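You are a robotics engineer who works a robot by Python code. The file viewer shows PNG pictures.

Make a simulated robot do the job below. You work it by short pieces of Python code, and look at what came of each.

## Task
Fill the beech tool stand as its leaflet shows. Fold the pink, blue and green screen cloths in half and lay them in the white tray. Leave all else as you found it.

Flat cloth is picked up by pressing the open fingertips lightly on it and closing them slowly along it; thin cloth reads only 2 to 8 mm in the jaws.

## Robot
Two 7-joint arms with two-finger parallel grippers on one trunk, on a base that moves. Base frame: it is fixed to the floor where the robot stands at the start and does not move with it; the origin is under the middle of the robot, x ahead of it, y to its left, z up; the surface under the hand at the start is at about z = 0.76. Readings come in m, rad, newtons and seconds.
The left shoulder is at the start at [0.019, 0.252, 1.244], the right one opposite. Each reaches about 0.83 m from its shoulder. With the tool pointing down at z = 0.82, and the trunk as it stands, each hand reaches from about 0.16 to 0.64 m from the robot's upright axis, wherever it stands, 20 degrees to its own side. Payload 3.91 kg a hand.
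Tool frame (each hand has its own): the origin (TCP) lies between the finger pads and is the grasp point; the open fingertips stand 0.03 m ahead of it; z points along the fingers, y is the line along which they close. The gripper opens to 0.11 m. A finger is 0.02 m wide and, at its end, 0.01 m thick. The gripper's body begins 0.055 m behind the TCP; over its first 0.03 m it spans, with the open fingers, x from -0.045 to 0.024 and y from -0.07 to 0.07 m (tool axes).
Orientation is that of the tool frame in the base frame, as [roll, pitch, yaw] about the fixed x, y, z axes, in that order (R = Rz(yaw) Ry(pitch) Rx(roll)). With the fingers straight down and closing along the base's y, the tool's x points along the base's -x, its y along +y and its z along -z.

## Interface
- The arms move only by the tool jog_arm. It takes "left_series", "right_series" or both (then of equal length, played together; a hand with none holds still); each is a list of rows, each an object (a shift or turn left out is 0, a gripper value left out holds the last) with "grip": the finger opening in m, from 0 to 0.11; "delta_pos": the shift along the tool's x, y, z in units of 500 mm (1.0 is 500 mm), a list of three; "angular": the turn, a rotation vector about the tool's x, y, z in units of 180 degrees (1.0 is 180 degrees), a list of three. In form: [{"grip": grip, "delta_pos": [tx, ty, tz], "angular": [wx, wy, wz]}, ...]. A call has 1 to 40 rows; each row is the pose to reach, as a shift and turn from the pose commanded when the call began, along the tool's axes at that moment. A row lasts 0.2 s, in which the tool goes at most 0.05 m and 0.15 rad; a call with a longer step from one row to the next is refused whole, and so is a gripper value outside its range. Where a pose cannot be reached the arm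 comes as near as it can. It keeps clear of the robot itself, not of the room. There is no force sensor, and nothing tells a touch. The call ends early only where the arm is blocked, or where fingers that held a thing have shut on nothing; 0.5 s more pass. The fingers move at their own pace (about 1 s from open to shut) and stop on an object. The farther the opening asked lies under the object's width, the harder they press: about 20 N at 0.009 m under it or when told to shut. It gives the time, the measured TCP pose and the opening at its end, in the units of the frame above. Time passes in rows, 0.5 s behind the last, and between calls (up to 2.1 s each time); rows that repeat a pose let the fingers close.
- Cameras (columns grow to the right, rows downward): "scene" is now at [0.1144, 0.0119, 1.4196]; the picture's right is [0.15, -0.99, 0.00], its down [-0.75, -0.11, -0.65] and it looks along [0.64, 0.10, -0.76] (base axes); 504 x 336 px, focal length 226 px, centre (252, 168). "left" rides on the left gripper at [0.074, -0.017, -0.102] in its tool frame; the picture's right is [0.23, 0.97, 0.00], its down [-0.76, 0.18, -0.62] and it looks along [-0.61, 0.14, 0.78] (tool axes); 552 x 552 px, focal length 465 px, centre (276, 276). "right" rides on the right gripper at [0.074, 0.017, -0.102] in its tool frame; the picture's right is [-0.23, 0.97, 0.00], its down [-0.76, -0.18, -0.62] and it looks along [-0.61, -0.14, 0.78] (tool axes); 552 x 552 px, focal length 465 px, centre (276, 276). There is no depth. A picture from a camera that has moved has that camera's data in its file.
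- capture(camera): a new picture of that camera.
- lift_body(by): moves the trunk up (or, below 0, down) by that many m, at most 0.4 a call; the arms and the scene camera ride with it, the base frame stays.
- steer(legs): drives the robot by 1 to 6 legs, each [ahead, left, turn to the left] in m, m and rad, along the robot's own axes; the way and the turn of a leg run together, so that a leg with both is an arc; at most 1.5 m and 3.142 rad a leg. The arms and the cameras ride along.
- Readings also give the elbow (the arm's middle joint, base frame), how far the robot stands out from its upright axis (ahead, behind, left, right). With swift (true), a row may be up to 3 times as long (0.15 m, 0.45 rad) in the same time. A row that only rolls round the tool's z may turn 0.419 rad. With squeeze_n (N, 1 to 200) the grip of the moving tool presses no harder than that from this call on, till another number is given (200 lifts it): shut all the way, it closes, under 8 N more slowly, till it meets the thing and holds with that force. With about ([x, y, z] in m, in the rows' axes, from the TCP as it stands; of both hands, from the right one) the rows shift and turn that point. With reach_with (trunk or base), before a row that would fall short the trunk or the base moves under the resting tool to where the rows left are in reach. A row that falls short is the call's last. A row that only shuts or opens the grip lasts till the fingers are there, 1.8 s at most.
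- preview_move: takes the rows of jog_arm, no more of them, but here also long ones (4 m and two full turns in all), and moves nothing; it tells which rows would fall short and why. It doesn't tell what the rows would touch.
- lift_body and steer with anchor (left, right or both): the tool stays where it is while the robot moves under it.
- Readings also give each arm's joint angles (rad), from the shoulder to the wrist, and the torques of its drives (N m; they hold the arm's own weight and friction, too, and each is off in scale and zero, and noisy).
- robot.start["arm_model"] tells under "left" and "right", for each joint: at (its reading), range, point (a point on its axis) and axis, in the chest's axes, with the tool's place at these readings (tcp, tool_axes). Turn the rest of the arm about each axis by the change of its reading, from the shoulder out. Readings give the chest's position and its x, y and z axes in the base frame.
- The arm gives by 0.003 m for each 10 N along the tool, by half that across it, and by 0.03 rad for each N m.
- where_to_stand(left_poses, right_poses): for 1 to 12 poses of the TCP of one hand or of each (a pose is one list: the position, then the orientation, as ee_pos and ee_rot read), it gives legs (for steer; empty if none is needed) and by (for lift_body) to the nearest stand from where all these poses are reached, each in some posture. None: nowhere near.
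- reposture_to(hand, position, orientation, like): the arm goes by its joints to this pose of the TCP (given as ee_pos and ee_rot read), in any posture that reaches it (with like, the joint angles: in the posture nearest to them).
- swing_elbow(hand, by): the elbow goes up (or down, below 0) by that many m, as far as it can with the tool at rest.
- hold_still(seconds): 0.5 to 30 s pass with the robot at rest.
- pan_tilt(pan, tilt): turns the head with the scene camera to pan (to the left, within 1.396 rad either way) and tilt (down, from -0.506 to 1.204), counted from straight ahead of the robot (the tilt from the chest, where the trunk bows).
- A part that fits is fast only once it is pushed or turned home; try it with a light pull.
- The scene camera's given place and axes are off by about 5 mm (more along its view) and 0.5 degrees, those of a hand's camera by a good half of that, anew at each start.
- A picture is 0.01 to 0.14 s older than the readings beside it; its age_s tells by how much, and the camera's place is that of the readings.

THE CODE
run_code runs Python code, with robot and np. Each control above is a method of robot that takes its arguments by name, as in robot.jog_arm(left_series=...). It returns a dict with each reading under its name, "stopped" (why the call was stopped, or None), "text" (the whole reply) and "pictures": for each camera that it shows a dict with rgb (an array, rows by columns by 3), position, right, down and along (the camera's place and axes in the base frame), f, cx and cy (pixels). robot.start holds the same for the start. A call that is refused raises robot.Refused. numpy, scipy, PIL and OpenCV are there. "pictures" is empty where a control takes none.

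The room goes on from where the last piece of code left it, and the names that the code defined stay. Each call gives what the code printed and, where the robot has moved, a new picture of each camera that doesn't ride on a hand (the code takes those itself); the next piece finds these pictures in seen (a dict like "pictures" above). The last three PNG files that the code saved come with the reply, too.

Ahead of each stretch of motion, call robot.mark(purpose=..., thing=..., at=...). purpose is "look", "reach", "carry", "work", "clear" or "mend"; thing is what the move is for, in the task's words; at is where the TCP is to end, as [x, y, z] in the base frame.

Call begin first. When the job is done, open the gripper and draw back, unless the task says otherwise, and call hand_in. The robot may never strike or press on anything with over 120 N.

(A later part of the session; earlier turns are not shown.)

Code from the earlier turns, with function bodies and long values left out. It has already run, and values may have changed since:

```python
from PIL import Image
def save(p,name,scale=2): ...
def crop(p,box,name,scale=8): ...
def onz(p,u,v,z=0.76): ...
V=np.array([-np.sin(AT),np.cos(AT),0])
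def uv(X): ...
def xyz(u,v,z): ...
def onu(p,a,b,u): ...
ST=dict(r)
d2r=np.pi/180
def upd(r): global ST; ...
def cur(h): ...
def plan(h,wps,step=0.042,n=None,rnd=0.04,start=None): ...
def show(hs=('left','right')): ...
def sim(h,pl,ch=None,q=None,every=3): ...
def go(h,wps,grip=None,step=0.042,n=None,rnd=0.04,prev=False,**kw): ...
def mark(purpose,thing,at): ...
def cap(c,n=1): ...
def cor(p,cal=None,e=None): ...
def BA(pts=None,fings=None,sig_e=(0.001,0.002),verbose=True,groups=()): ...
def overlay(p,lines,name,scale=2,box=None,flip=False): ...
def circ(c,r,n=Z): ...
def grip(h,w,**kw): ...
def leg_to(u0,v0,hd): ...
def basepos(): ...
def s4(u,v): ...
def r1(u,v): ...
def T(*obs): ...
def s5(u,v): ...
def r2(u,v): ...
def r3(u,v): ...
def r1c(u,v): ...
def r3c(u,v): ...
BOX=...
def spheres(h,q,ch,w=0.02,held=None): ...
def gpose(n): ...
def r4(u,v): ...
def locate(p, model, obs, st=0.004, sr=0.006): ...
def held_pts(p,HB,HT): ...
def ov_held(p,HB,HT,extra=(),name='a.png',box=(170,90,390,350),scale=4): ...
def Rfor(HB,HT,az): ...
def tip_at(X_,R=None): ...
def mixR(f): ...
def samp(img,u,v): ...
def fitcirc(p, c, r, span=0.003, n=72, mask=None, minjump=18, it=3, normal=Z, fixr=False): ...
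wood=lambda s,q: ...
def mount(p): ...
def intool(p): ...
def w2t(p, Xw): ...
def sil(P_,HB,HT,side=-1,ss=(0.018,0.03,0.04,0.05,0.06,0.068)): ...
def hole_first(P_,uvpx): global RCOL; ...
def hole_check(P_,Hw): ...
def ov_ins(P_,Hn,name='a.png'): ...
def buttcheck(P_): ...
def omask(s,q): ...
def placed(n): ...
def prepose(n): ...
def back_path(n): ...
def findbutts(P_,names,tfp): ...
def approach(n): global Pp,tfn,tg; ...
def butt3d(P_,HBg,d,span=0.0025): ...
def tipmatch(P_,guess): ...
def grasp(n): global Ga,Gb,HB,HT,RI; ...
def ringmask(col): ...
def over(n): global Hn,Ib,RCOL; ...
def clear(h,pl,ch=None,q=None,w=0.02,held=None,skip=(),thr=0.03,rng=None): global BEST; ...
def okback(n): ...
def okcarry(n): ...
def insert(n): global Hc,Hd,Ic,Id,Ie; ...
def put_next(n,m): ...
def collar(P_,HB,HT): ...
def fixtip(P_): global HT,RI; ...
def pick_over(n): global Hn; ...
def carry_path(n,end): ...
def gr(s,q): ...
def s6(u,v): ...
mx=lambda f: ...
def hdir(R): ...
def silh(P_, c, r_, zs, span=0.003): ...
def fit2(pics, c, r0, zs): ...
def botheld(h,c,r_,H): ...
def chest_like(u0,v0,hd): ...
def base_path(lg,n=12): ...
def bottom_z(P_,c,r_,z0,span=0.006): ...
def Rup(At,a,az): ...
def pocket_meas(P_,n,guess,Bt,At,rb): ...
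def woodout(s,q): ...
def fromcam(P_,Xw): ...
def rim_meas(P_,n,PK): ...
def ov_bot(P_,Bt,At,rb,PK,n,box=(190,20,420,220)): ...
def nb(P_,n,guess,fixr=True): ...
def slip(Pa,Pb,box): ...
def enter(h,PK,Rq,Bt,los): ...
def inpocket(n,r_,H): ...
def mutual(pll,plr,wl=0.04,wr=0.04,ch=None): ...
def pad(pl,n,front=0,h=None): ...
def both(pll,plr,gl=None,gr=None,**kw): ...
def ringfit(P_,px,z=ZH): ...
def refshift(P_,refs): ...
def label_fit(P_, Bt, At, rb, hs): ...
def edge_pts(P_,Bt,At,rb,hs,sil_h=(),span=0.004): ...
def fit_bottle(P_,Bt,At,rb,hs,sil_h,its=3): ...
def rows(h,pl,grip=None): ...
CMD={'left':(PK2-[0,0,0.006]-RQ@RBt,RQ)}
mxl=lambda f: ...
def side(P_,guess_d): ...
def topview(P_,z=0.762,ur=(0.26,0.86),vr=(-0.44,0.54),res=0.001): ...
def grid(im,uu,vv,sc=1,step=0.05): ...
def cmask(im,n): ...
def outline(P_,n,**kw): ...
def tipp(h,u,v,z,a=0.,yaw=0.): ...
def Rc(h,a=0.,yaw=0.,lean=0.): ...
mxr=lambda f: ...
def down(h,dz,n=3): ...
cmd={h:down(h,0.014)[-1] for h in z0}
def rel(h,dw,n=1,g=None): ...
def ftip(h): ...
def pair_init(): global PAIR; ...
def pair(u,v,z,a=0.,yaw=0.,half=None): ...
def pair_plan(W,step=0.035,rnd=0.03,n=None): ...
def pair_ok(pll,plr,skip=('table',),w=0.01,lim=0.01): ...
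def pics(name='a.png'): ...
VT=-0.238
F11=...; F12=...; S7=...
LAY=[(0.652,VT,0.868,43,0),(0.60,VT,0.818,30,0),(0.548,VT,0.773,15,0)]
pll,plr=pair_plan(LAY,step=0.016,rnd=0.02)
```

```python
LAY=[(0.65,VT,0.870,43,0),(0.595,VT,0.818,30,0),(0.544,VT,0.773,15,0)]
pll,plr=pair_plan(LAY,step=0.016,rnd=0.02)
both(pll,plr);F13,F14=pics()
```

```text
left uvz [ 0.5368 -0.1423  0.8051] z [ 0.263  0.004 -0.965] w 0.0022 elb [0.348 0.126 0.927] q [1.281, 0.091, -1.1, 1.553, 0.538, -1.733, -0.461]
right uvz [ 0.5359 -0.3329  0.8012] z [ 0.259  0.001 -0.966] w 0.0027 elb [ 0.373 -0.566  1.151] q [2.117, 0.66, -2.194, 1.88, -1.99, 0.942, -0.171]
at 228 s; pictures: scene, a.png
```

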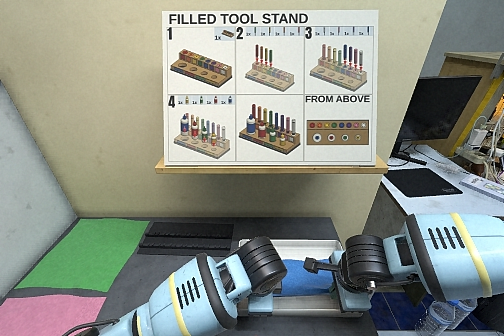

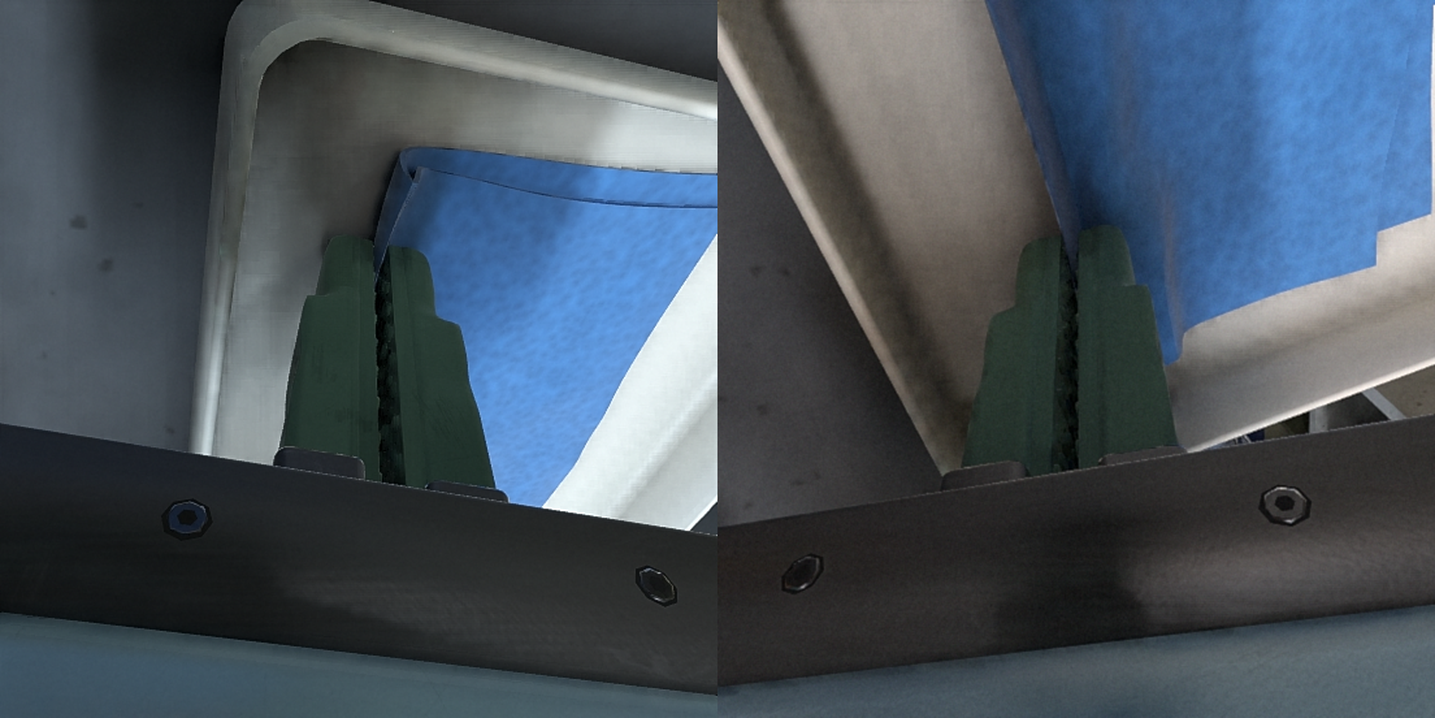

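```python
mark('clear','blue cloth',tipp('right',0.54,VT-0.095,0.84,10)[0])
r=upd(robot.jog_arm(left_series=[{'grip':0.016}],right_series=[{'grip':0.016}]));print(r['stopped'])
pll,plr=pair_plan([(0.536,VT,0.79,15,0),(0.535,VT,0.86,10,0)],step=0.022,rnd=0.01)
both(pll,plr);F15,F16=pics()
wl=[tipp('left',0.50,0.0,0.87,5),tipp('left',0.43,0.24,0.82),tipp('left',0.426,0.275,0.773)]
pll=plan('left',wl);clear('left',pll,w=0.09,skip=('table',),thr=0.05);sim('left',pll,every=3)
```

```text
None
left uvz [ 0.5296 -0.1425  0.8925] z [ 0.176 -0.002 -0.984] w 0.0162 elb [0.386 0.128 0.979] q [1.48, 0.098, -1.089, 1.62, 0.82, -1.895, -0.361]
right uvz [ 0.5291 -0.3332  0.8874] z [ 0.174  0.    -0.985] w 0.0155 elb [ 0.358 -0.579  1.2  ] q [2.306, 0.707, -2.133, 1.944, -1.686, 1.082, -0.325]
left rows 13 ikerr 0.0 margin [1.5  0.55 1.49 0.39 1.64 0.03 2.07] {'elbow/wallL': (0.006, 12), 'body/sd_red': (0.049, 1)}
0 0.0 [ 1.47  0.15 -1.07  1.68  0.84 -1.91 -0.36] tcp [ 0.525 -0.123  0.894] elb [0.383 0.145 0.976] wr [ 0.494 -0.123  1.081]
3 0.0 [ 1.38  0.44 -0.95  1.93  0.99 -1.98 -0.42] tcp [ 0.5   -0.012  0.899] elb [0.353 0.241 0.968] wr [ 0.482 -0.012  1.088]
6 0.0 [ 1.23  0.77 -0.83  2.09  1.09 -1.9  -0.55] tcp [0.469 0.101 0.879] elb [0.286 0.338 0.975] wr [0.459 0.101 1.069]
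9 0.0 [ 1.04  1.13 -0.72  2.12  1.2  -1.68 -0.77] tcp [0.437 0.214 0.855] elb [0.201 0.414 1.02 ] wr [0.435 0.214 1.045]
12 0.0 [ 0.89  1.26 -0.73  2.01  1.19 -1.45 -0.94] tcp [0.426 0.275 0.803] elb [0.165 0.433 1.041] wr [0.426 0.275 0.993]
at 231 s; pictures: scene, a.png
```

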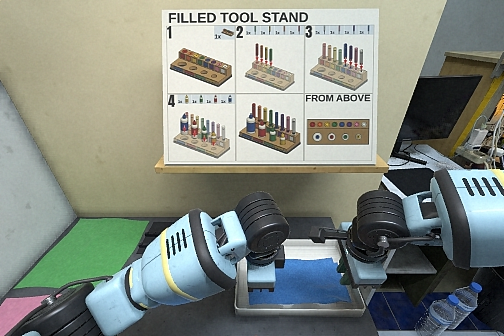

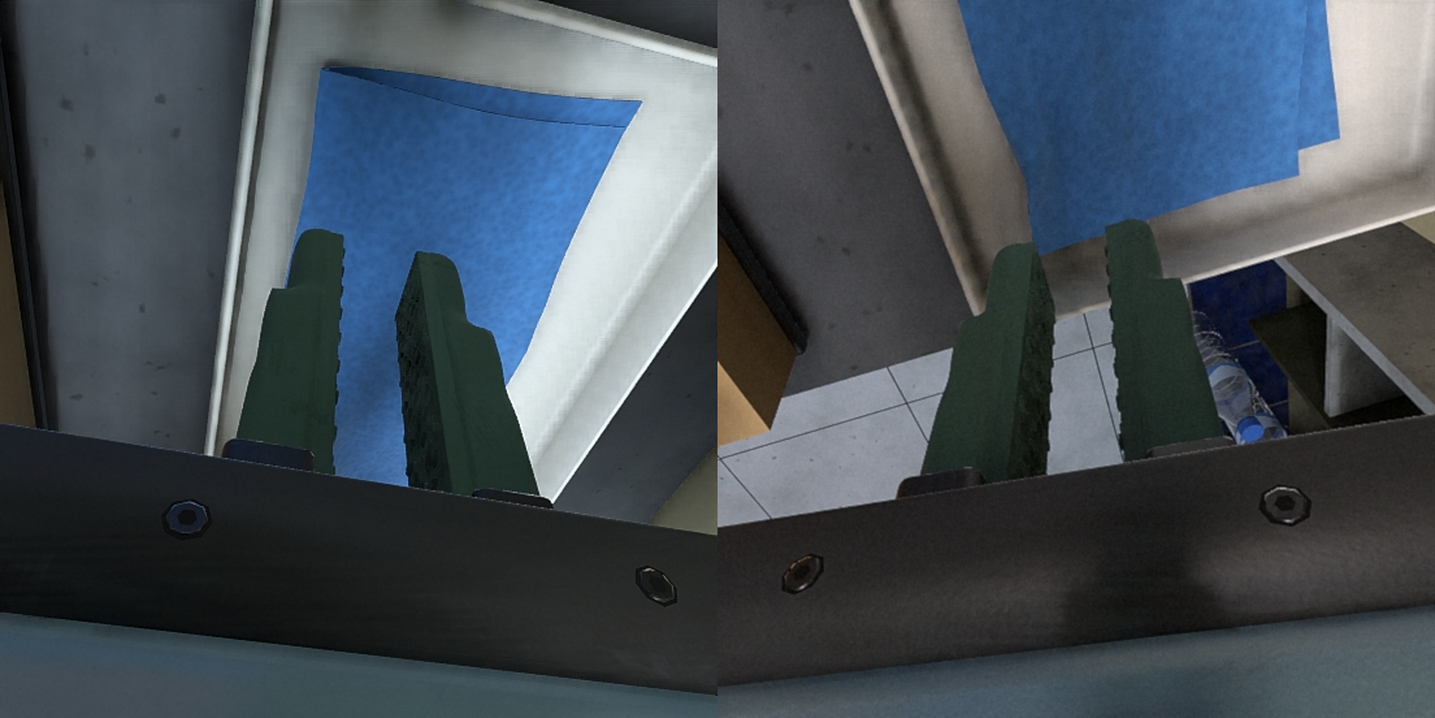

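```python
mark('reach','pink cloth',tipp('left',0.426,0.275,0.76)[0])
wl=[tipp('left',0.51,-0.04,0.85,7),tipp('left',0.46,0.11,0.79)]
pll=plan('left',wl);clear('left',pll,w=0.09,skip=('table',),thr=0.05)
if BEST>0.015:
    go('left',wl,grip=0.08)
    upd(robot.swing_elbow(hand='left',by=-0.045));show(['left'])
    wl=[tipp('left',0.432,0.24,0.783),tipp('left',0.426,0.275,0.772)]
    pll=plan('left',wl);clear('left',pll,w=0.08,skip=(),thr=0.06);sim('left',pll,every=2)
```

```text
left rows 9 ikerr 0.0 margin [1.5  0.55 1.49 0.48 1.82 0.08 2.4 ] {'body/sd_red': (0.043, 1), 'body/sd_orange': (0.048, 1)}
left uvz [0.4599 0.1105 0.8203] z [-0.004 -0.    -1.   ] w 0.0805 elb [0.285 0.364 1.013] q [1.389, 0.894, -1.206, 2.026, 1.161, -1.602, -0.518]
left uvz [0.4601 0.1092 0.8203] z [-0.006 -0.002 -1.   ] w 0.0805 elb [0.268 0.347 0.968] q [1.171, 0.812, -0.93, 2.025, 1.054, -1.759, -0.597]
left rows 7 ikerr 0.0 margin [1.81 1.26 1.65 0.45 1.65 0.27 2.08] {'elbow/wallL': (0.005, 6), 'tip/table': (0.012, 6), 'finger/table': (0.034, 6)}
0 0.0 [ 1.15  0.86 -0.92  2.04  1.07 -1.74 -0.62] tcp [0.457 0.124 0.819] elb [0.259 0.358 0.974] wr [0.458 0.125 1.009]
2 0.0 [ 1.09  1.02 -0.87  2.06  1.12 -1.64 -0.72] tcp [0.445 0.181 0.816] elb [0.222 0.394 0.999] wr [0.445 0.181 1.006]
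4 0.0 [ 1.01  1.2  -0.83  2.04  1.18 -1.51 -0.84] tcp [0.432 0.241 0.812] elb [0.185 0.424 1.033] wr [0.432 0.241 1.002]
6 0.0 [ 0.96  1.28 -0.83  2.    1.21 -1.42 -0.93] tcp [0.426 0.275 0.802] elb [0.168 0.434 1.05 ] wr [0.426 0.275 0.992]
at 234 s; pictures: scene
```

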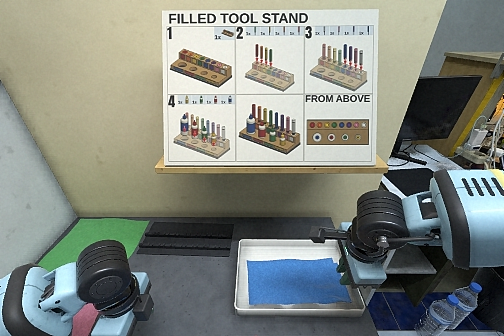

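```python
upd(robot.swing_elbow(hand='left',by=-0.06));show(['left'])
pll=plan('left',wl);clear('left',pll,w=0.08,skip=('table',),thr=0.06)
if BEST>0.018:
    go('left',wl);print(ST['stands out']);G1=cap('left',2);save(G1,'a.png',1.3)
```

```text
left uvz [0.4603 0.1095 0.8204] z [-0.006 -0.002 -1.   ] w 0.0805 elb [0.246 0.307 0.91 ] q [0.948, 0.639, -0.609, 2.023, 0.867, -1.969, -0.752]
left rows 7 ikerr 0.0 margin [1.76 1.08 1.98 0.46 1.81 0.06 1.96] {'elbow/wallL': (0.033, 6)}
left uvz [0.4255 0.2759 0.8022] z [ 0.006  0.004 -1.   ] w 0.0805 elb [0.158 0.428 1.023] q [0.763, 1.21, -0.567, 2.011, 1.15, -1.506, -0.965]
[0.55, 0.29, 0.64, 0.52]
at 237 s; pictures: scene, a.png
```

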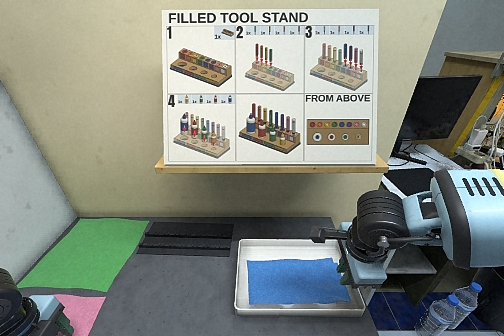

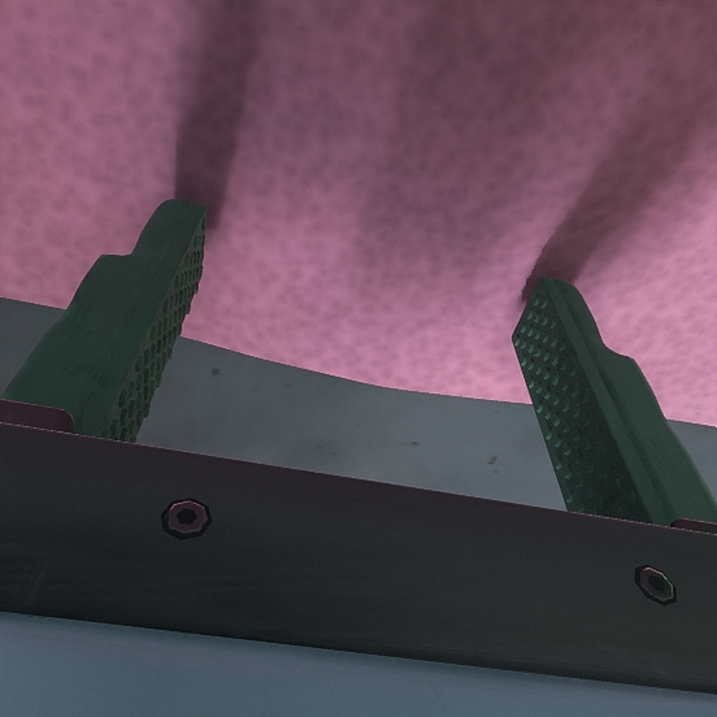

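```python
p,R=cur('left');Rv=Rc('left')
mark('work','pink cloth',xyz(0.426,0.0,0.791))
p1=np.r_[p[:2],0.7912]
pl=[(p+(p1-p)*0.6,Rv),(p1,Rv),(p1-0.004*V,Rv),(p1-0.016*V,Rv),(p1-0.03*V,Rv),(p1-0.04*V,Rv)]
r=upd(robot.jog_arm(left_series=rows('left',pl)));print(r['stopped']);show(['left']);cmdL=pl[-1]
G2=cap('left',2);save(G2,'a.png',1.3);print(ST['left_joint torques'])
```

```text
None
left uvz [0.4268 0.2374 0.7935] z [ 0.003  0.01  -1.   ] w 0.0804 elb [0.173 0.411 0.995] q [0.806, 1.103, -0.616, 2.044, 1.07, -1.583, -0.867]
[7.93, 5.28, 6.31, 5.78, 0.61, 0.33, -0.13]
at 238 s; pictures: scene, a.png
```

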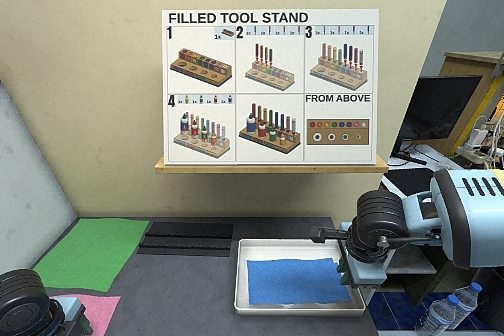

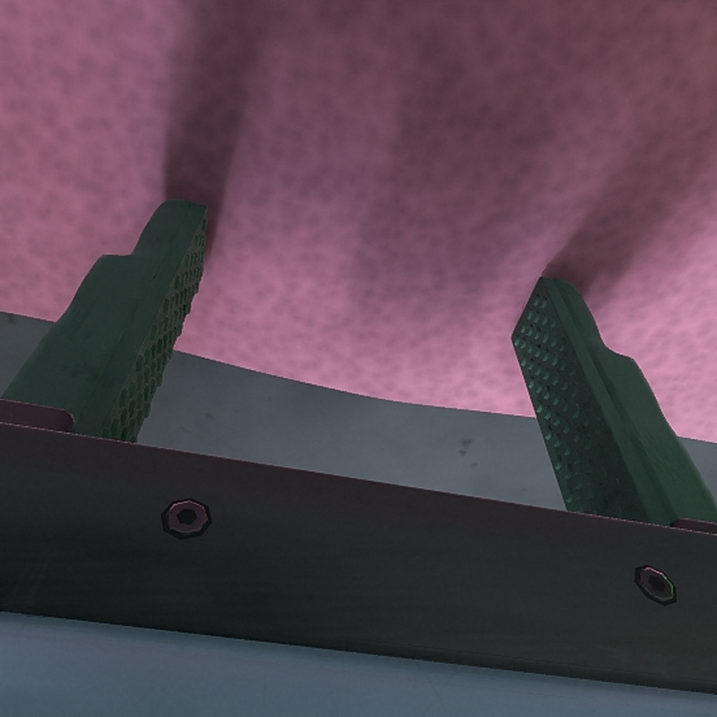

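```python
tgt=cmdL[0].copy();tgt=xyz(0.426,0.008,0.7907)
pl=plan('left',[(tgt,Rv)],step=0.024,start=cmdL)
clear('left',pl,w=0.08,skip=('table',),thr=0.04)
CMD['left']=cmdL
r=upd(robot.jog_arm(left_series=rows('left',pl)));print(r['stopped']);show(['left']);cmdL=pl[-1]
G3=cap('left',2);save(G3,'a.png',1.0)
```

```text
left rows 12 ikerr 0.0 margin [1.94 0.9  1.65 0.41 1.8  0.09 2.15] {'elbow/wallL': (0.032, 0)}
None
left uvz [0.4282 0.0094 0.7927] z [ 0.004  0.007 -1.   ] w 0.0802 elb [0.294 0.28  0.927] q [1.159, 0.572, -1.07, 2.037, 0.901, -1.819, -0.368]
at 241 s; pictures: scene, a.png
```

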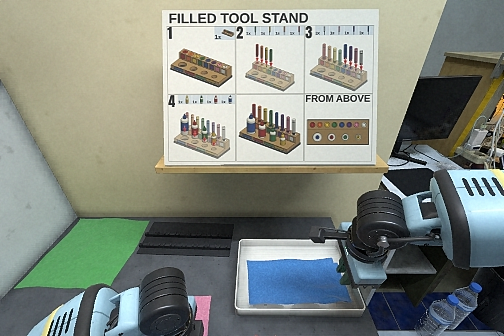

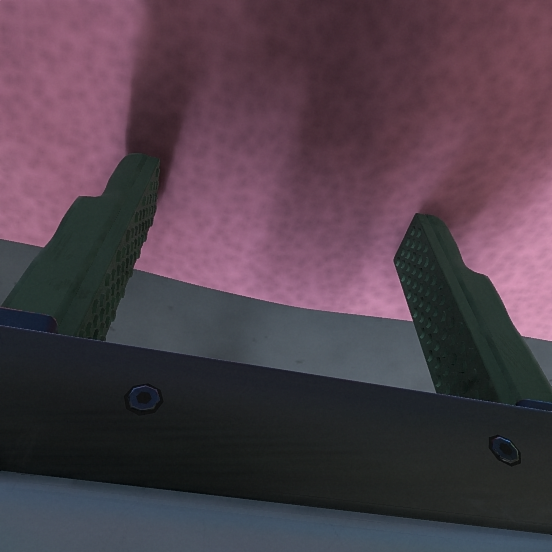

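```python
p,R=cur('left');CMD['left']=cmdL
pll=plan('left',[(p+[0,0,0.035],Rv),tipp('left',0.43,0.18,0.875)],n=11,rnd=0.02)
plr=plan('right',[tipp('right',0.515,-0.24,0.91,5),tipp('right',0.46,-0.07,0.925),tipp('right',0.425,-0.005,0.905)],n=11)
if pair_ok(pll,plr,w=0.05):
    mark('reach','pink cloth',tipp('right',0.425,-0.005,0.76)[0]);both(pll,plr,0.05,0.05);G4,G5=pics()
```

```text
left rows 11 ikerr 0.0 margin [1.76 0.97 1.51 0.31 1.56 0.11 2.37] {}
right rows 11 ikerr 0.0 margin [0.62 0.24 0.45 0.57 1.21 0.74 2.7 ] {}
arm to arm 0.022
every row is in reach
left uvz [0.4309 0.1792 0.9054] z [-0.001 -0.    -1.   ] w 0.0503 elb [0.233 0.413 1.059] q [1.379, 1.136, -0.981, 2.196, 1.354, -1.712, -0.6]
right uvz [ 0.4263 -0.0048  0.9351] z [-0.002  0.004 -1.   ] w 0.0496 elb [ 0.411 -0.302  1.209] q [2.257, -0.155, -1.854, 1.532, -1.319, 1.267, 0.051]
at 244 s; pictures: scene, a.png
```

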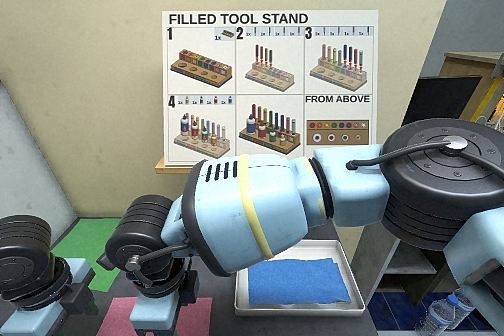

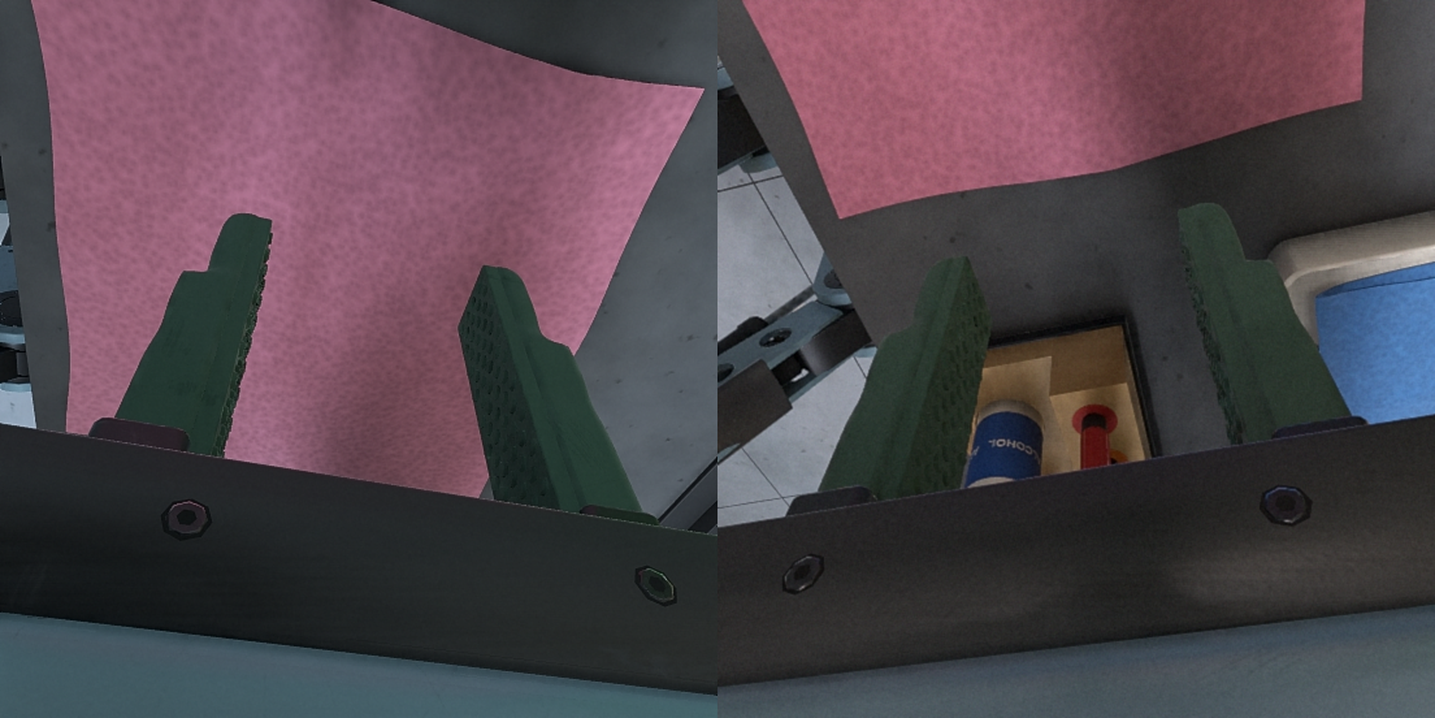

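```python
ZC={'left':0.7625,'right':0.758}
def at(P_,u,v,s=1.3): return uv(onz(cor(P_),u/s,v/s,ZC[P_['cam']]))
print('R',at(G5,840-718,218),at(G5,1362-718,99),'mid edge',at(G5,1110-718,171))
print('L',at(G4,704,88),'near edge',at(G4,33,0),at(G4,50,110),at(G4,68,400),'left edge',at(G4,375,0))
S8=cap('scene',2);print('scene far',uv(onz(cor(S8),111,297,0.761)),uv(onz(cor(S8),211,296,0.761)))
```

```text
R [ 0.2988 -0.0332  0.758 ] [ 0.547  -0.0355  0.758 ] mid edge [ 0.4333 -0.0412  0.758 ]
L [0.5506 0.2265 0.7625] near edge [0.3053 0.1979 0.7625] [0.3084 0.1605 0.7625] [0.3068 0.0053 0.7625] left edge [0.4221 0.2257 0.7625]
scene far [0.5485 0.2266 0.761 ] [ 0.5504 -0.0249  0.761 ]
at 244 s; pictures: none, as the robot has not moved
```

```python
ZP={'left':0.7932,'right':0.7887}
def press_pinch(name,PIN,yaw,n=7,w0=0.05):
    global cmd
    pls={}
    for h in PIN:
        tg=tipp(h,*PIN[h],ZP[h]-0.03-0.0028,0,yaw);hi=(tg[0]+[0,0,0.013],tg[1])
        pls[h]=plan(h,[(hi[0]+[0,0,0.02],tg[1]),hi],n=n,rnd=0.02)+[(tg[0]+[0,0,0.005],tg[1]),tg]
    if not pair_ok(pls['left'],pls['right'],w=w0):return False
    mark('work',name,pls['right'][-1][0]);both(pls['left'],pls['right'],w0,w0)
    cmd={h:pls[h][-1] for h in pls};give={h:(cur(h)[0][2]-cmd[h][0][2])*1000 for h in cmd};print(give)
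    for h in cmd:print(h,ST[h+'_joint torques'])
    if not all(1.7<g<5 for g in give.values()):return False
    return shut(w0)
def shut(w0=0.05):
    gs=[float(x) for x in np.arange(w0-0.006,0.007,-0.006)]+[0.0]
    r=upd(robot.jog_arm(left_series=[{'grip':g} for g in gs],right_series=[{'grip':g} for g in gs]));print(r['stopped']);show();pics();return True
ok=press_pinch('pink cloth',{'left':(0.4275,0.194),'right':(0.423,-0.009)},0)
```

```text
left rows 9 ikerr 0.0 margin [1.61 1.41 1.46 0.32 1.53 0.32 2.31] {'elbow/wallL': (0.023, 3)}
right rows 9 ikerr 0.0 margin [0.73 0.17 0.49 0.98 1.35 0.76 2.93] {}
arm to arm 0.025
every row is in reach
left uvz [0.4273 0.1946 0.7937] z [ 0.004  0.003 -1.   ] w 0.0498 elb [0.212 0.412 1.027] q [1.173, 1.129, -1.084, 2.075, 1.126, -1.468, -0.693]
right uvz [ 0.4232 -0.0095  0.7889] z [-0.002 -0.004 -1.   ] w 0.0496 elb [ 0.411 -0.281  1.124] q [2.012, -0.23, -2.079, 1.417, -1.499, 1.075, 0.056]
{'left': np.float64(3.2999999999999696), 'right': np.float64(3.0000000000001137)}
left [8.42, 5.35, 7.48, 2.36, -0.04, 0.15, 0.13]
right [13.59, 0.1, 6.33, 0.93, 0.45, -0.11, -0.09]
None
left uvz [0.4284 0.1938 0.7935] z [ 0.004  0.    -1.   ] w 0.0081 elb [0.213 0.411 1.027] q [1.173, 1.127, -1.082, 2.073, 1.127, -1.468, -0.691]
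right uvz [ 0.4235 -0.0092  0.7891] z [ 0.006 -0.007 -1.   ] w 0.0078 elb [ 0.411 -0.279  1.125] q [2.014, -0.234, -2.08, 1.417, -1.504, 1.077, 0.068]
at 255 s; pictures: scene, a.png
```

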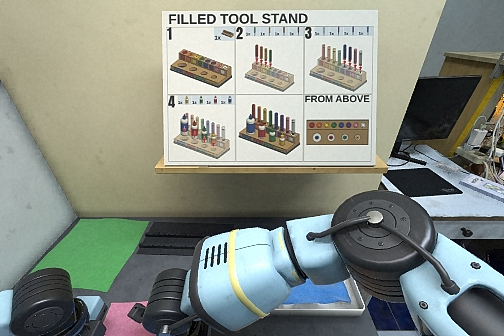

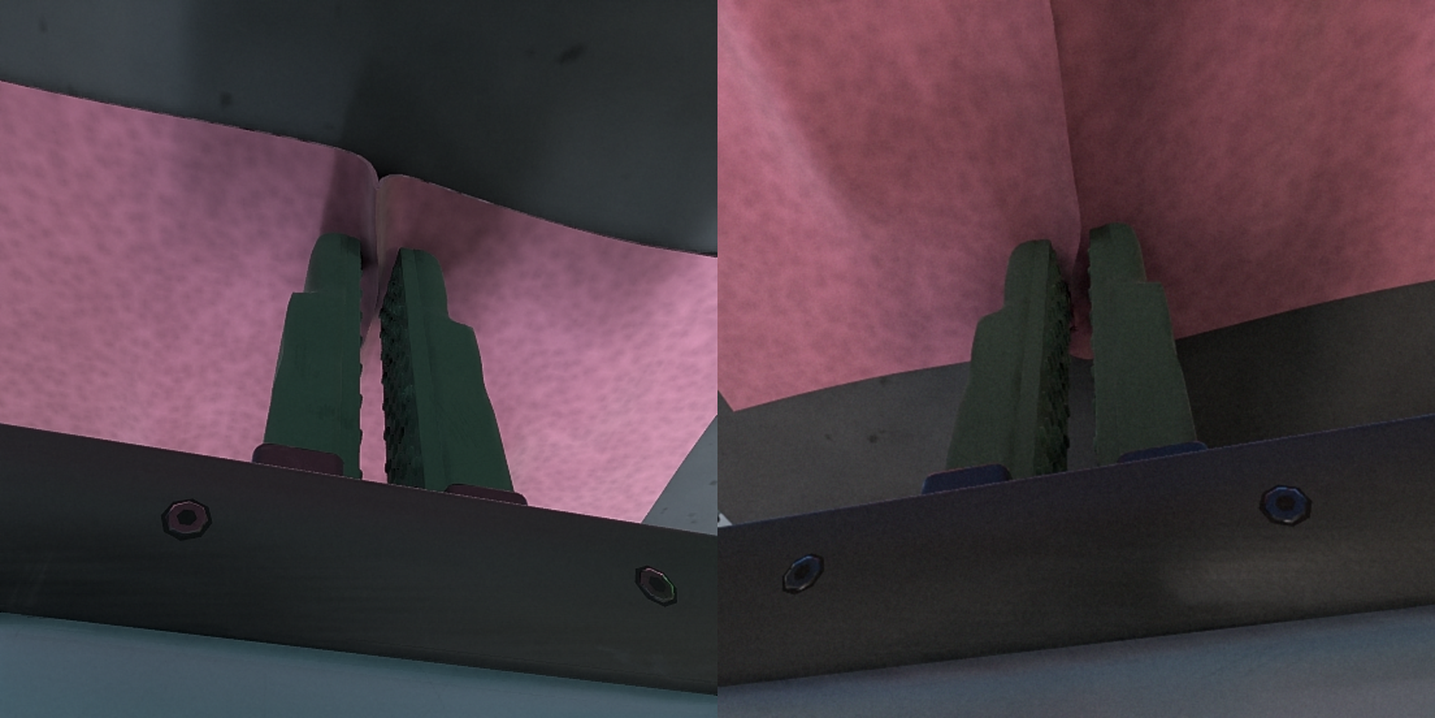

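```python
def lift_pair(name,vm=None):
    pair_init();CMD.update(cmd);m=uv((ftip('left')+ftip('right'))/2);d=uv(ftip('left')-ftip('right'));yw=np.degrees(np.arctan2(-d[0],d[1]))
    pl=pair_plan([(m[0],m[1],0.85,0,yw),(0.45,m[1]-0.005,0.905,8,0)],step=0.025)
    pl=[[cur(h),(cur(h)[0]+[0,0,0.002],cur(h)[1])]+x for h,x in zip(('left','right'),pl)]
    if pair_ok(*pl):
        mark('work',name,pl[1][-1][0]);both(*pl);pics();return True
lift_pair('pink cloth')
```

```text
{'half': np.float64(0.10163746186519179), 'dz': {'left': np.float64(0.002500193607189005), 'right': np.float64(-0.0018987958491060164)}} yaw -1.34381791750785 mid [0.4261 0.0922 0.7613]
left rows 10 ikerr 0.0 margin [1.56 1.38 1.48 0.27 1.54 0.33 2.31] {'elbow/wallL': (0.018, 7)}
right rows 10 ikerr 0.0 margin [0.66 0.17 0.49 0.93 1.36 0.79 2.89] {}
arm to arm 0.049
every row is in reach
left uvz [0.4455 0.1897 0.9376] z [ 0.14 -0.   -0.99] w 0.0022 elb [0.223 0.422 1.074] q [1.419, 1.192, -0.934, 2.243, 1.323, -1.67, -0.621]
right uvz [ 0.4465 -0.015   0.9334] z [ 0.137  0.    -0.991] w 0.0028 elb [ 0.409 -0.306  1.225] q [2.313, -0.145, -1.909, 1.588, -1.422, 1.213, 0.11]
at 258 s; pictures: scene, a.png
```

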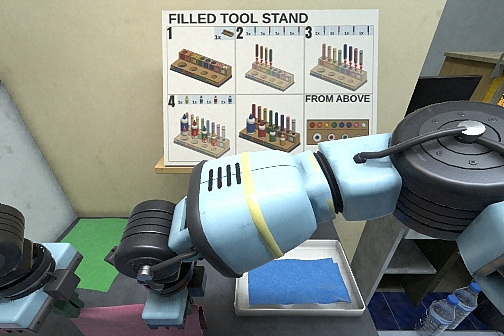

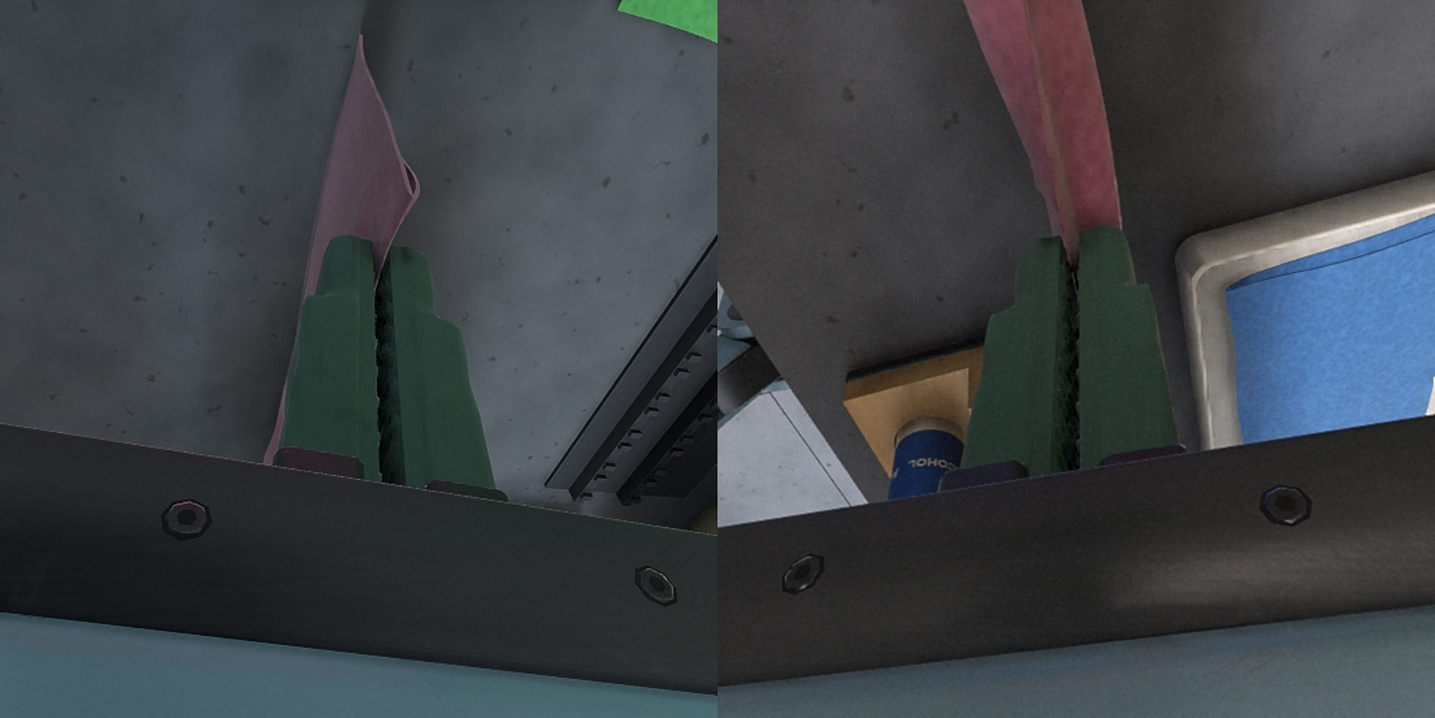

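```python
def to_tray(name,dz):
    global Fa,Fb,Sx
    pll,plr=pair_plan([(0.59,0.05,0.925,36,0),(0.645,-0.12,0.92,44,0),(0.664,VT,0.912,45,0),(0.665,VT,0.89+dz,45,0)],step=0.03,rnd=0.05)
    if pair_ok(pll,plr):
        mark('carry',name,tipp('right',0.55,VT-0.1,0.775,15)[0]);both(pll,plr);Fa,Fb=pics()
        Sx=cap('scene',2);crop(Sx,(200,180,400,330),'s.png',4)
to_tray('pink cloth',0.004)
```

```text
left rows 18 ikerr 0.0 margin [1.39 0.56 1.32 0.28 1.58 0.35 2.38] {'elbow/wallL': (0.019, 0), 'body/shelf': (0.019, 13)}
right rows 18 ikerr 0.0 margin [0.49 0.26 0.13 0.62 0.42 0.81 2.66] {'body/shelf': (0.023, 12)}
arm to arm 0.049
every row is in reach
left uvz [ 0.6445 -0.137   0.9172] z [ 0.704 -0.001 -0.71 ] w 0.0022 elb [0.396 0.144 1.   ] q [1.564, 0.152, -1.244, 1.553, 0.354, -1.52, -0.361]
right uvz [ 0.644  -0.3389  0.9136] z [ 0.703  0.002 -0.711] w 0.0028 elb [ 0.366 -0.57   1.194] q [2.286, 0.672, -2.197, 1.871, -2.429, 0.915, 0.08]
at 262 s; pictures: scene, a.png, s.png
```

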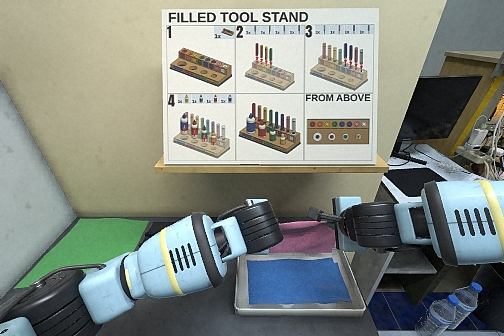

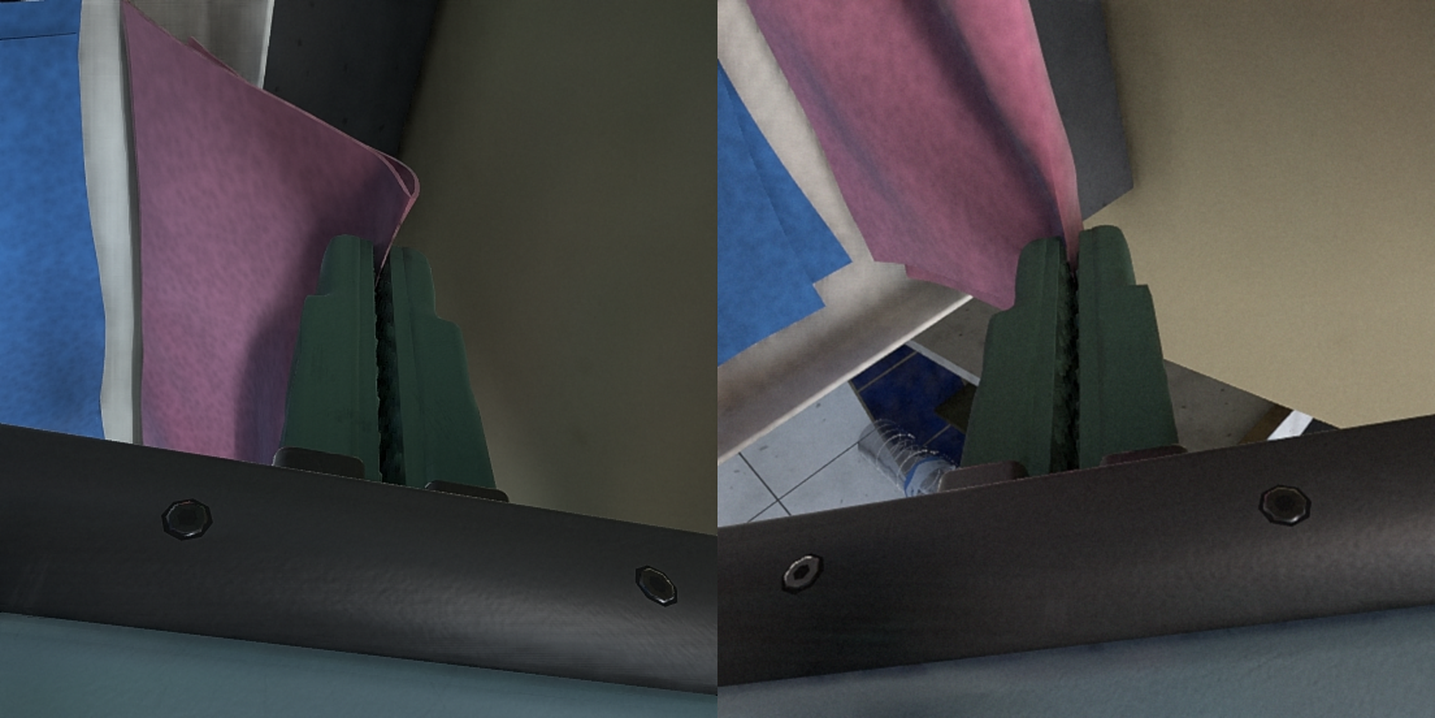

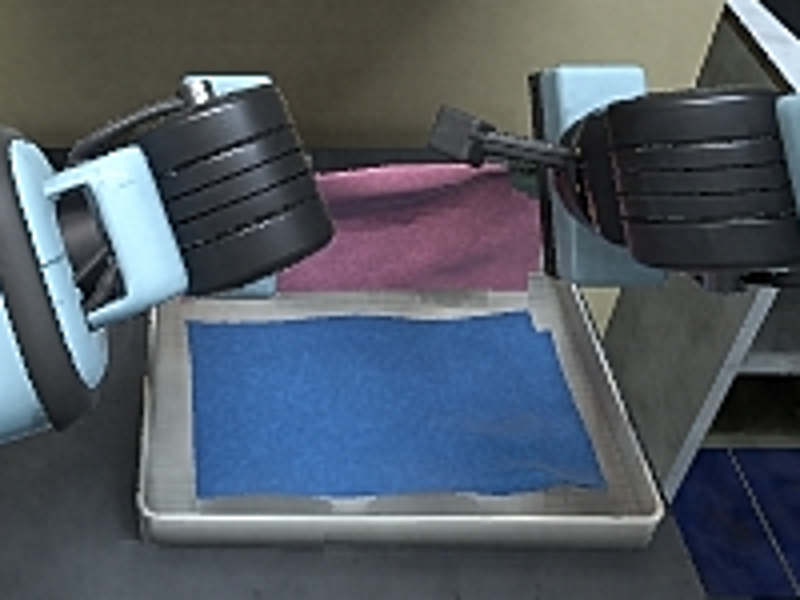

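```python
def lay(dz,uend):
    pll,plr=pair_plan([(0.65,VT,0.870+dz,43,0),(0.596,VT,0.818+dz,30,0),(uend,VT,0.773+dz,15,0)],step=0.016,rnd=0.02)
    if pair_ok(pll,plr,skip=('table','tray')): both(pll,plr);return pics()
Fa,Fb=lay(0.004,0.546)
```

```text
left rows 14 ikerr 0.0 margin [1.41 0.55 1.31 0.9  2.2  0.33 2.63] {}
right rows 14 ikerr 0.0 margin [0.69 1.04 0.29 0.59 0.42 1.08 2.84] {}
arm to arm 0.049
every row is in reach
left uvz [ 0.5386 -0.1356  0.8079] z [ 0.264 -0.003 -0.964] w 0.0022 elb [0.364 0.143 0.947] q [1.368, 0.148, -1.199, 1.571, 0.653, -1.677, -0.389]
right uvz [ 0.5389 -0.3396  0.8035] z [ 0.263  0.003 -0.965] w 0.0029 elb [ 0.367 -0.576  1.145] q [2.098, 0.693, -2.157, 1.878, -1.995, 0.963, -0.202]
at 266 s; pictures: scene, a.png
```

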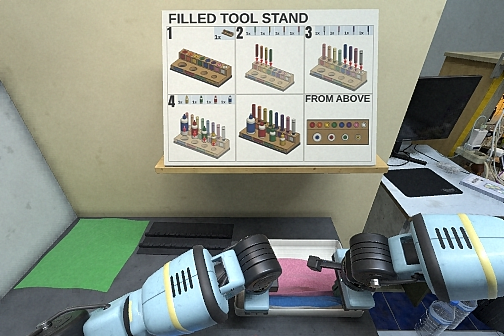

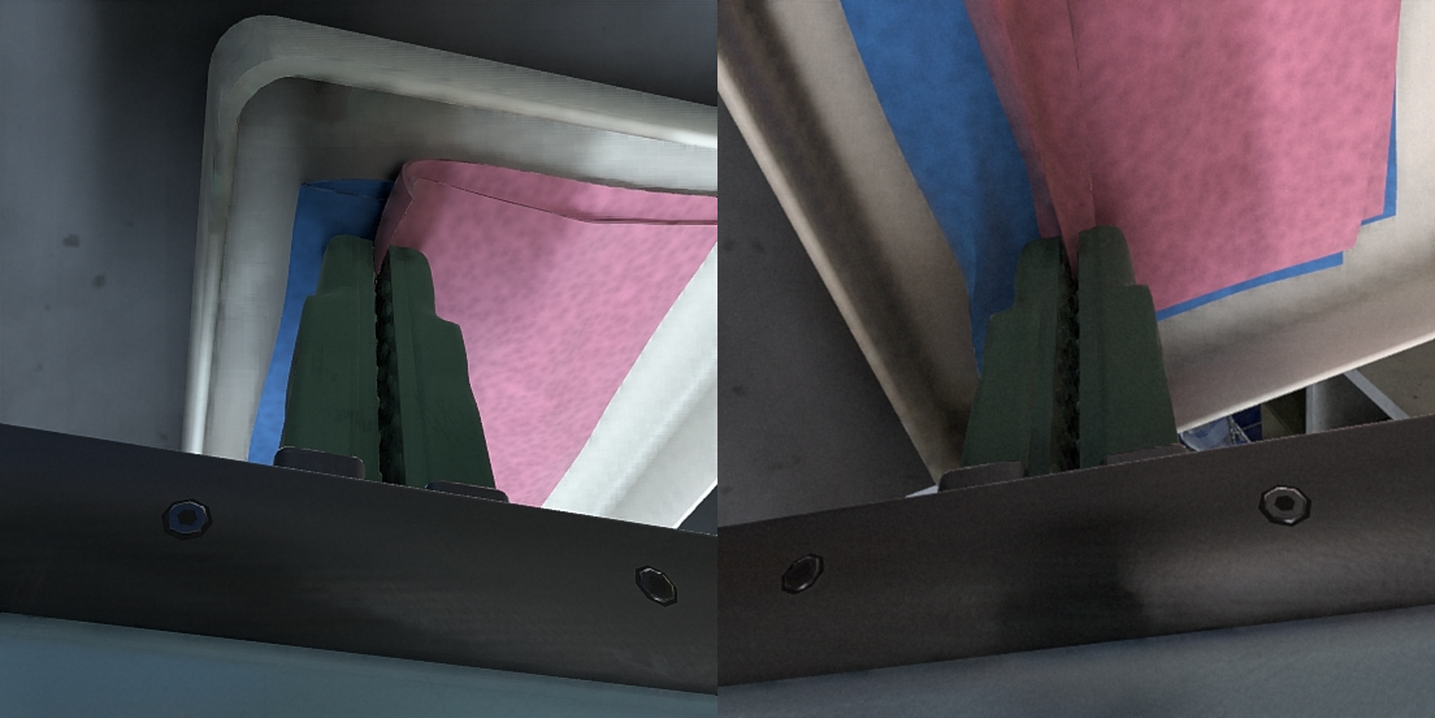

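```python
def release(name,dz,uend):
    mark('clear',name,tipp('right',0.535,VT-0.1,0.86,10)[0])
    r=upd(robot.jog_arm(left_series=[{'grip':0.016}],right_series=[{'grip':0.016}]));print(r['stopped'])
    pll,plr=pair_plan([(uend-0.008,VT,0.79+dz,15,0),(0.535,VT,0.86,10,0)],step=0.022,rnd=0.01)
    both(pll,plr);return pics()
Fa,Fb=release('pink cloth',0.004,0.546)
BOX['rack']=([0.668,-0.06,0.76],[0.79,0.225,0.785])
wl=[tipp('left',0.53,0.0,0.86,7,-10),tipp('left',0.60,0.22,0.81,0,-38),tipp('left',0.635,0.30,0.78,0,-45)]
pll=plan('left',wl);q=clear('left',pll,w=0.1,skip=('table',),thr=0.05);sim('left',pll,every=3)
wd=[tipp('left',0.635,0.30,0.7605,0,-45),tipp('left',0.49,0.294,0.7605,0,-45),tipp('left',0.372,0.035,0.7605,0,-45)]
pld=plan('left',wd[1:],start=wd[0],step=0.024,rnd=0.04);clear('left',pld,q=q,w=0.1,skip=('table',),thr=0.05);sim('left',pld,q=q,every=4)
```

```text
None
left uvz [ 0.5299 -0.137   0.892 ] z [ 0.174  0.003 -0.985] w 0.0162 elb [0.397 0.145 1.005] q [1.573, 0.154, -1.204, 1.628, 0.942, -1.813, -0.298]
right uvz [ 0.5298 -0.3403  0.8879] z [ 0.174  0.001 -0.985] w 0.016 elb [ 0.353 -0.589  1.188] q [2.26, 0.747, -2.075, 1.946, -1.71, 1.122, -0.349]
left rows 14 ikerr 0.0 margin [1.4  0.61 1.37 0.67 1.63 0.19 0.85] {'fore/shelf': (0.017, 6), 'fore/leaflet': (0.042, 5), 'tip/rack': (0.011, 11), 'finger/rack': (0.026, 12)}
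0 0.0 [ 1.57  0.21 -1.2   1.67  0.96 -1.81 -0.33] tcp [ 0.529 -0.118  0.892] elb [0.395 0.163 1.004] wr [ 0.498 -0.118  1.079]
3 0.0 [ 1.52  0.5  -1.13  1.85  1.07 -1.78 -0.57] tcp [ 0.527 -0.012  0.89 ] elb [0.367 0.259 1.006] wr [ 0.503 -0.008  1.078]
6 0.0 [ 1.51  0.71 -1.11  1.74  1.16 -1.67 -1.05] tcp [0.557 0.093 0.869] elb [0.334 0.319 1.02 ] wr [0.544 0.096 1.058]
9 0.0 [ 1.52  0.81 -1.12  1.48  1.22 -1.6  -1.6 ] tcp [0.592 0.197 0.845] elb [0.318 0.344 1.033] wr [0.59  0.197 1.035]
12 0.0 [ 1.55  0.78 -1.13  1.1   1.23 -1.5  -2.08] tcp [0.629 0.287 0.815] elb [0.326 0.337 1.036] wr [0.629 0.287 1.005]
13 0.0 [ 1.56  0.77 -1.13  1.03  1.23 -1.48 -2.16] tcp [0.635 0.3   0.81 ] elb [0.33  0.333 1.037] wr [0.635 0.3   1.   ]
left rows 20 ikerr 0.0 margin [1.45 1.16 1.29 0.27 1.6  0.32 0.87] {'elbow/wallL': (0.021, 7), 'tip/rack': (0.028, 0), 'finger/rack': (0.022, 0)}
0 0.0 [ 1.51  0.79 -1.14  1.07  1.23 -1.45 -2.13] tcp [0.623 0.3   0.791] elb [0.321 0.339 1.028] wr [0.623 0.299 0.981]
4 0.0 [ 1.36  1.06 -1.13  1.55  1.26 -1.42 -1.92] tcp [0.534 0.296 0.791] elb [0.249 0.399 1.037] wr [0.534 0.296 0.981]
8 0.0 [ 1.28  1.16 -1.15  1.87  1.22 -1.4  -1.68] tcp [0.47  0.25  0.791] elb [0.218 0.416 1.044] wr [0.47  0.25  0.981]
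12 0.0 [ 1.26  1.06 -1.18  2.08  1.12 -1.48 -1.39] tcp [0.431 0.165 0.791] elb [0.235 0.4   1.022] wr [0.431 0.165 0.981]
16 0.0 [ 1.25  0.89 -1.24  2.21  1.01 -1.61 -1.13] tcp [0.393 0.08  0.791] elb [0.266 0.362 0.985] wr [0.393 0.08  0.981]
19 0.0 [ 1.24  0.76 -1.28  2.24  0.96 -1.68 -0.99] tcp [0.372 0.035 0.79 ] elb [0.284 0.33  0.963] wr [0.372 0.035 0.981]
at 268 s; pictures: scene, a.png
```

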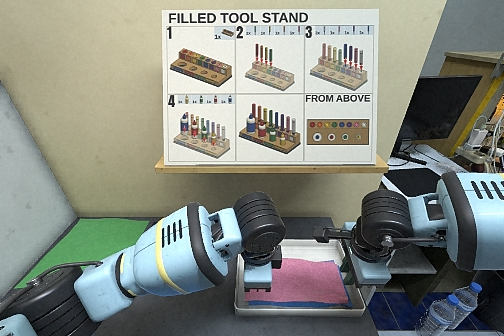

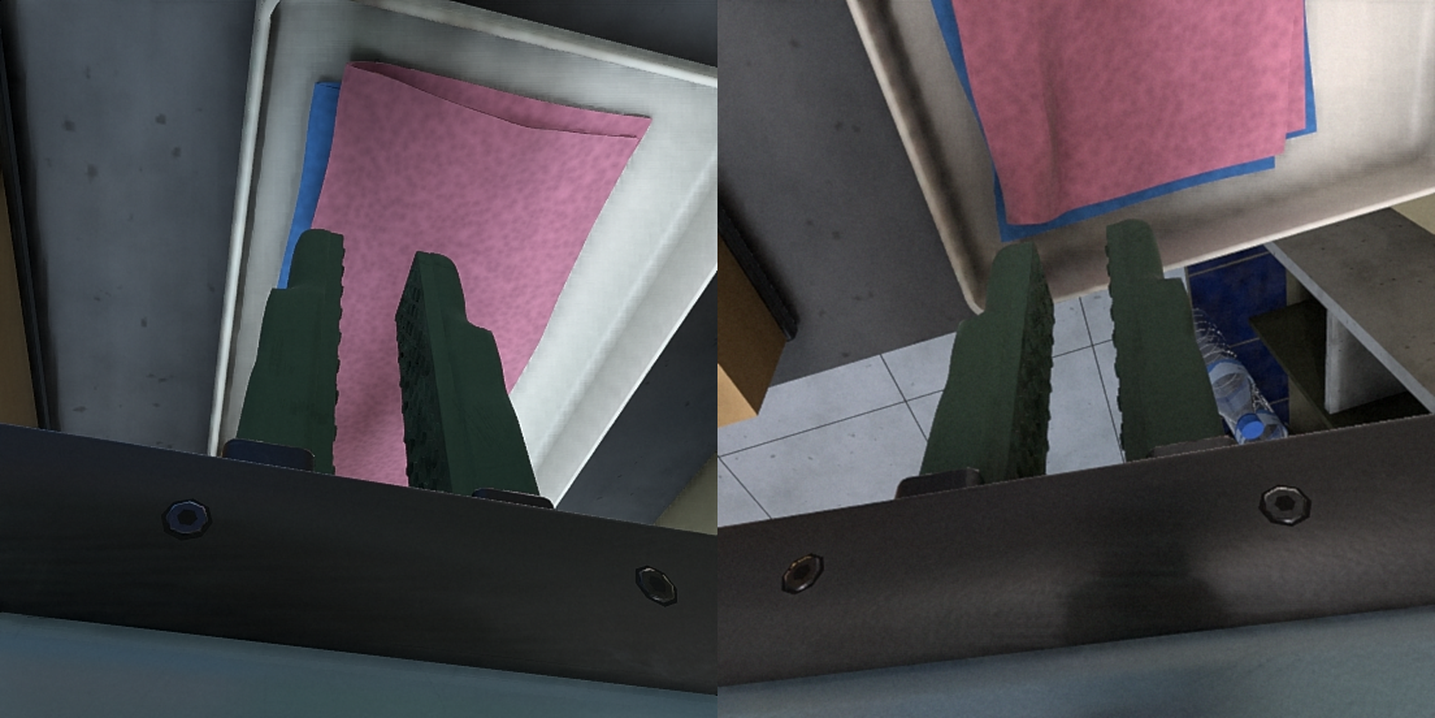

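```python
print(CMD)
print(uv(cur('left')[0]),uv(cur('right')[0]))
P=cap('scene'); save(P,'s.png') if False else None
```

```text
{}
[ 0.5299 -0.137   0.892 ] [ 0.5298 -0.3403  0.8879]
at 268 s; pictures: none, as the robot has not moved
```

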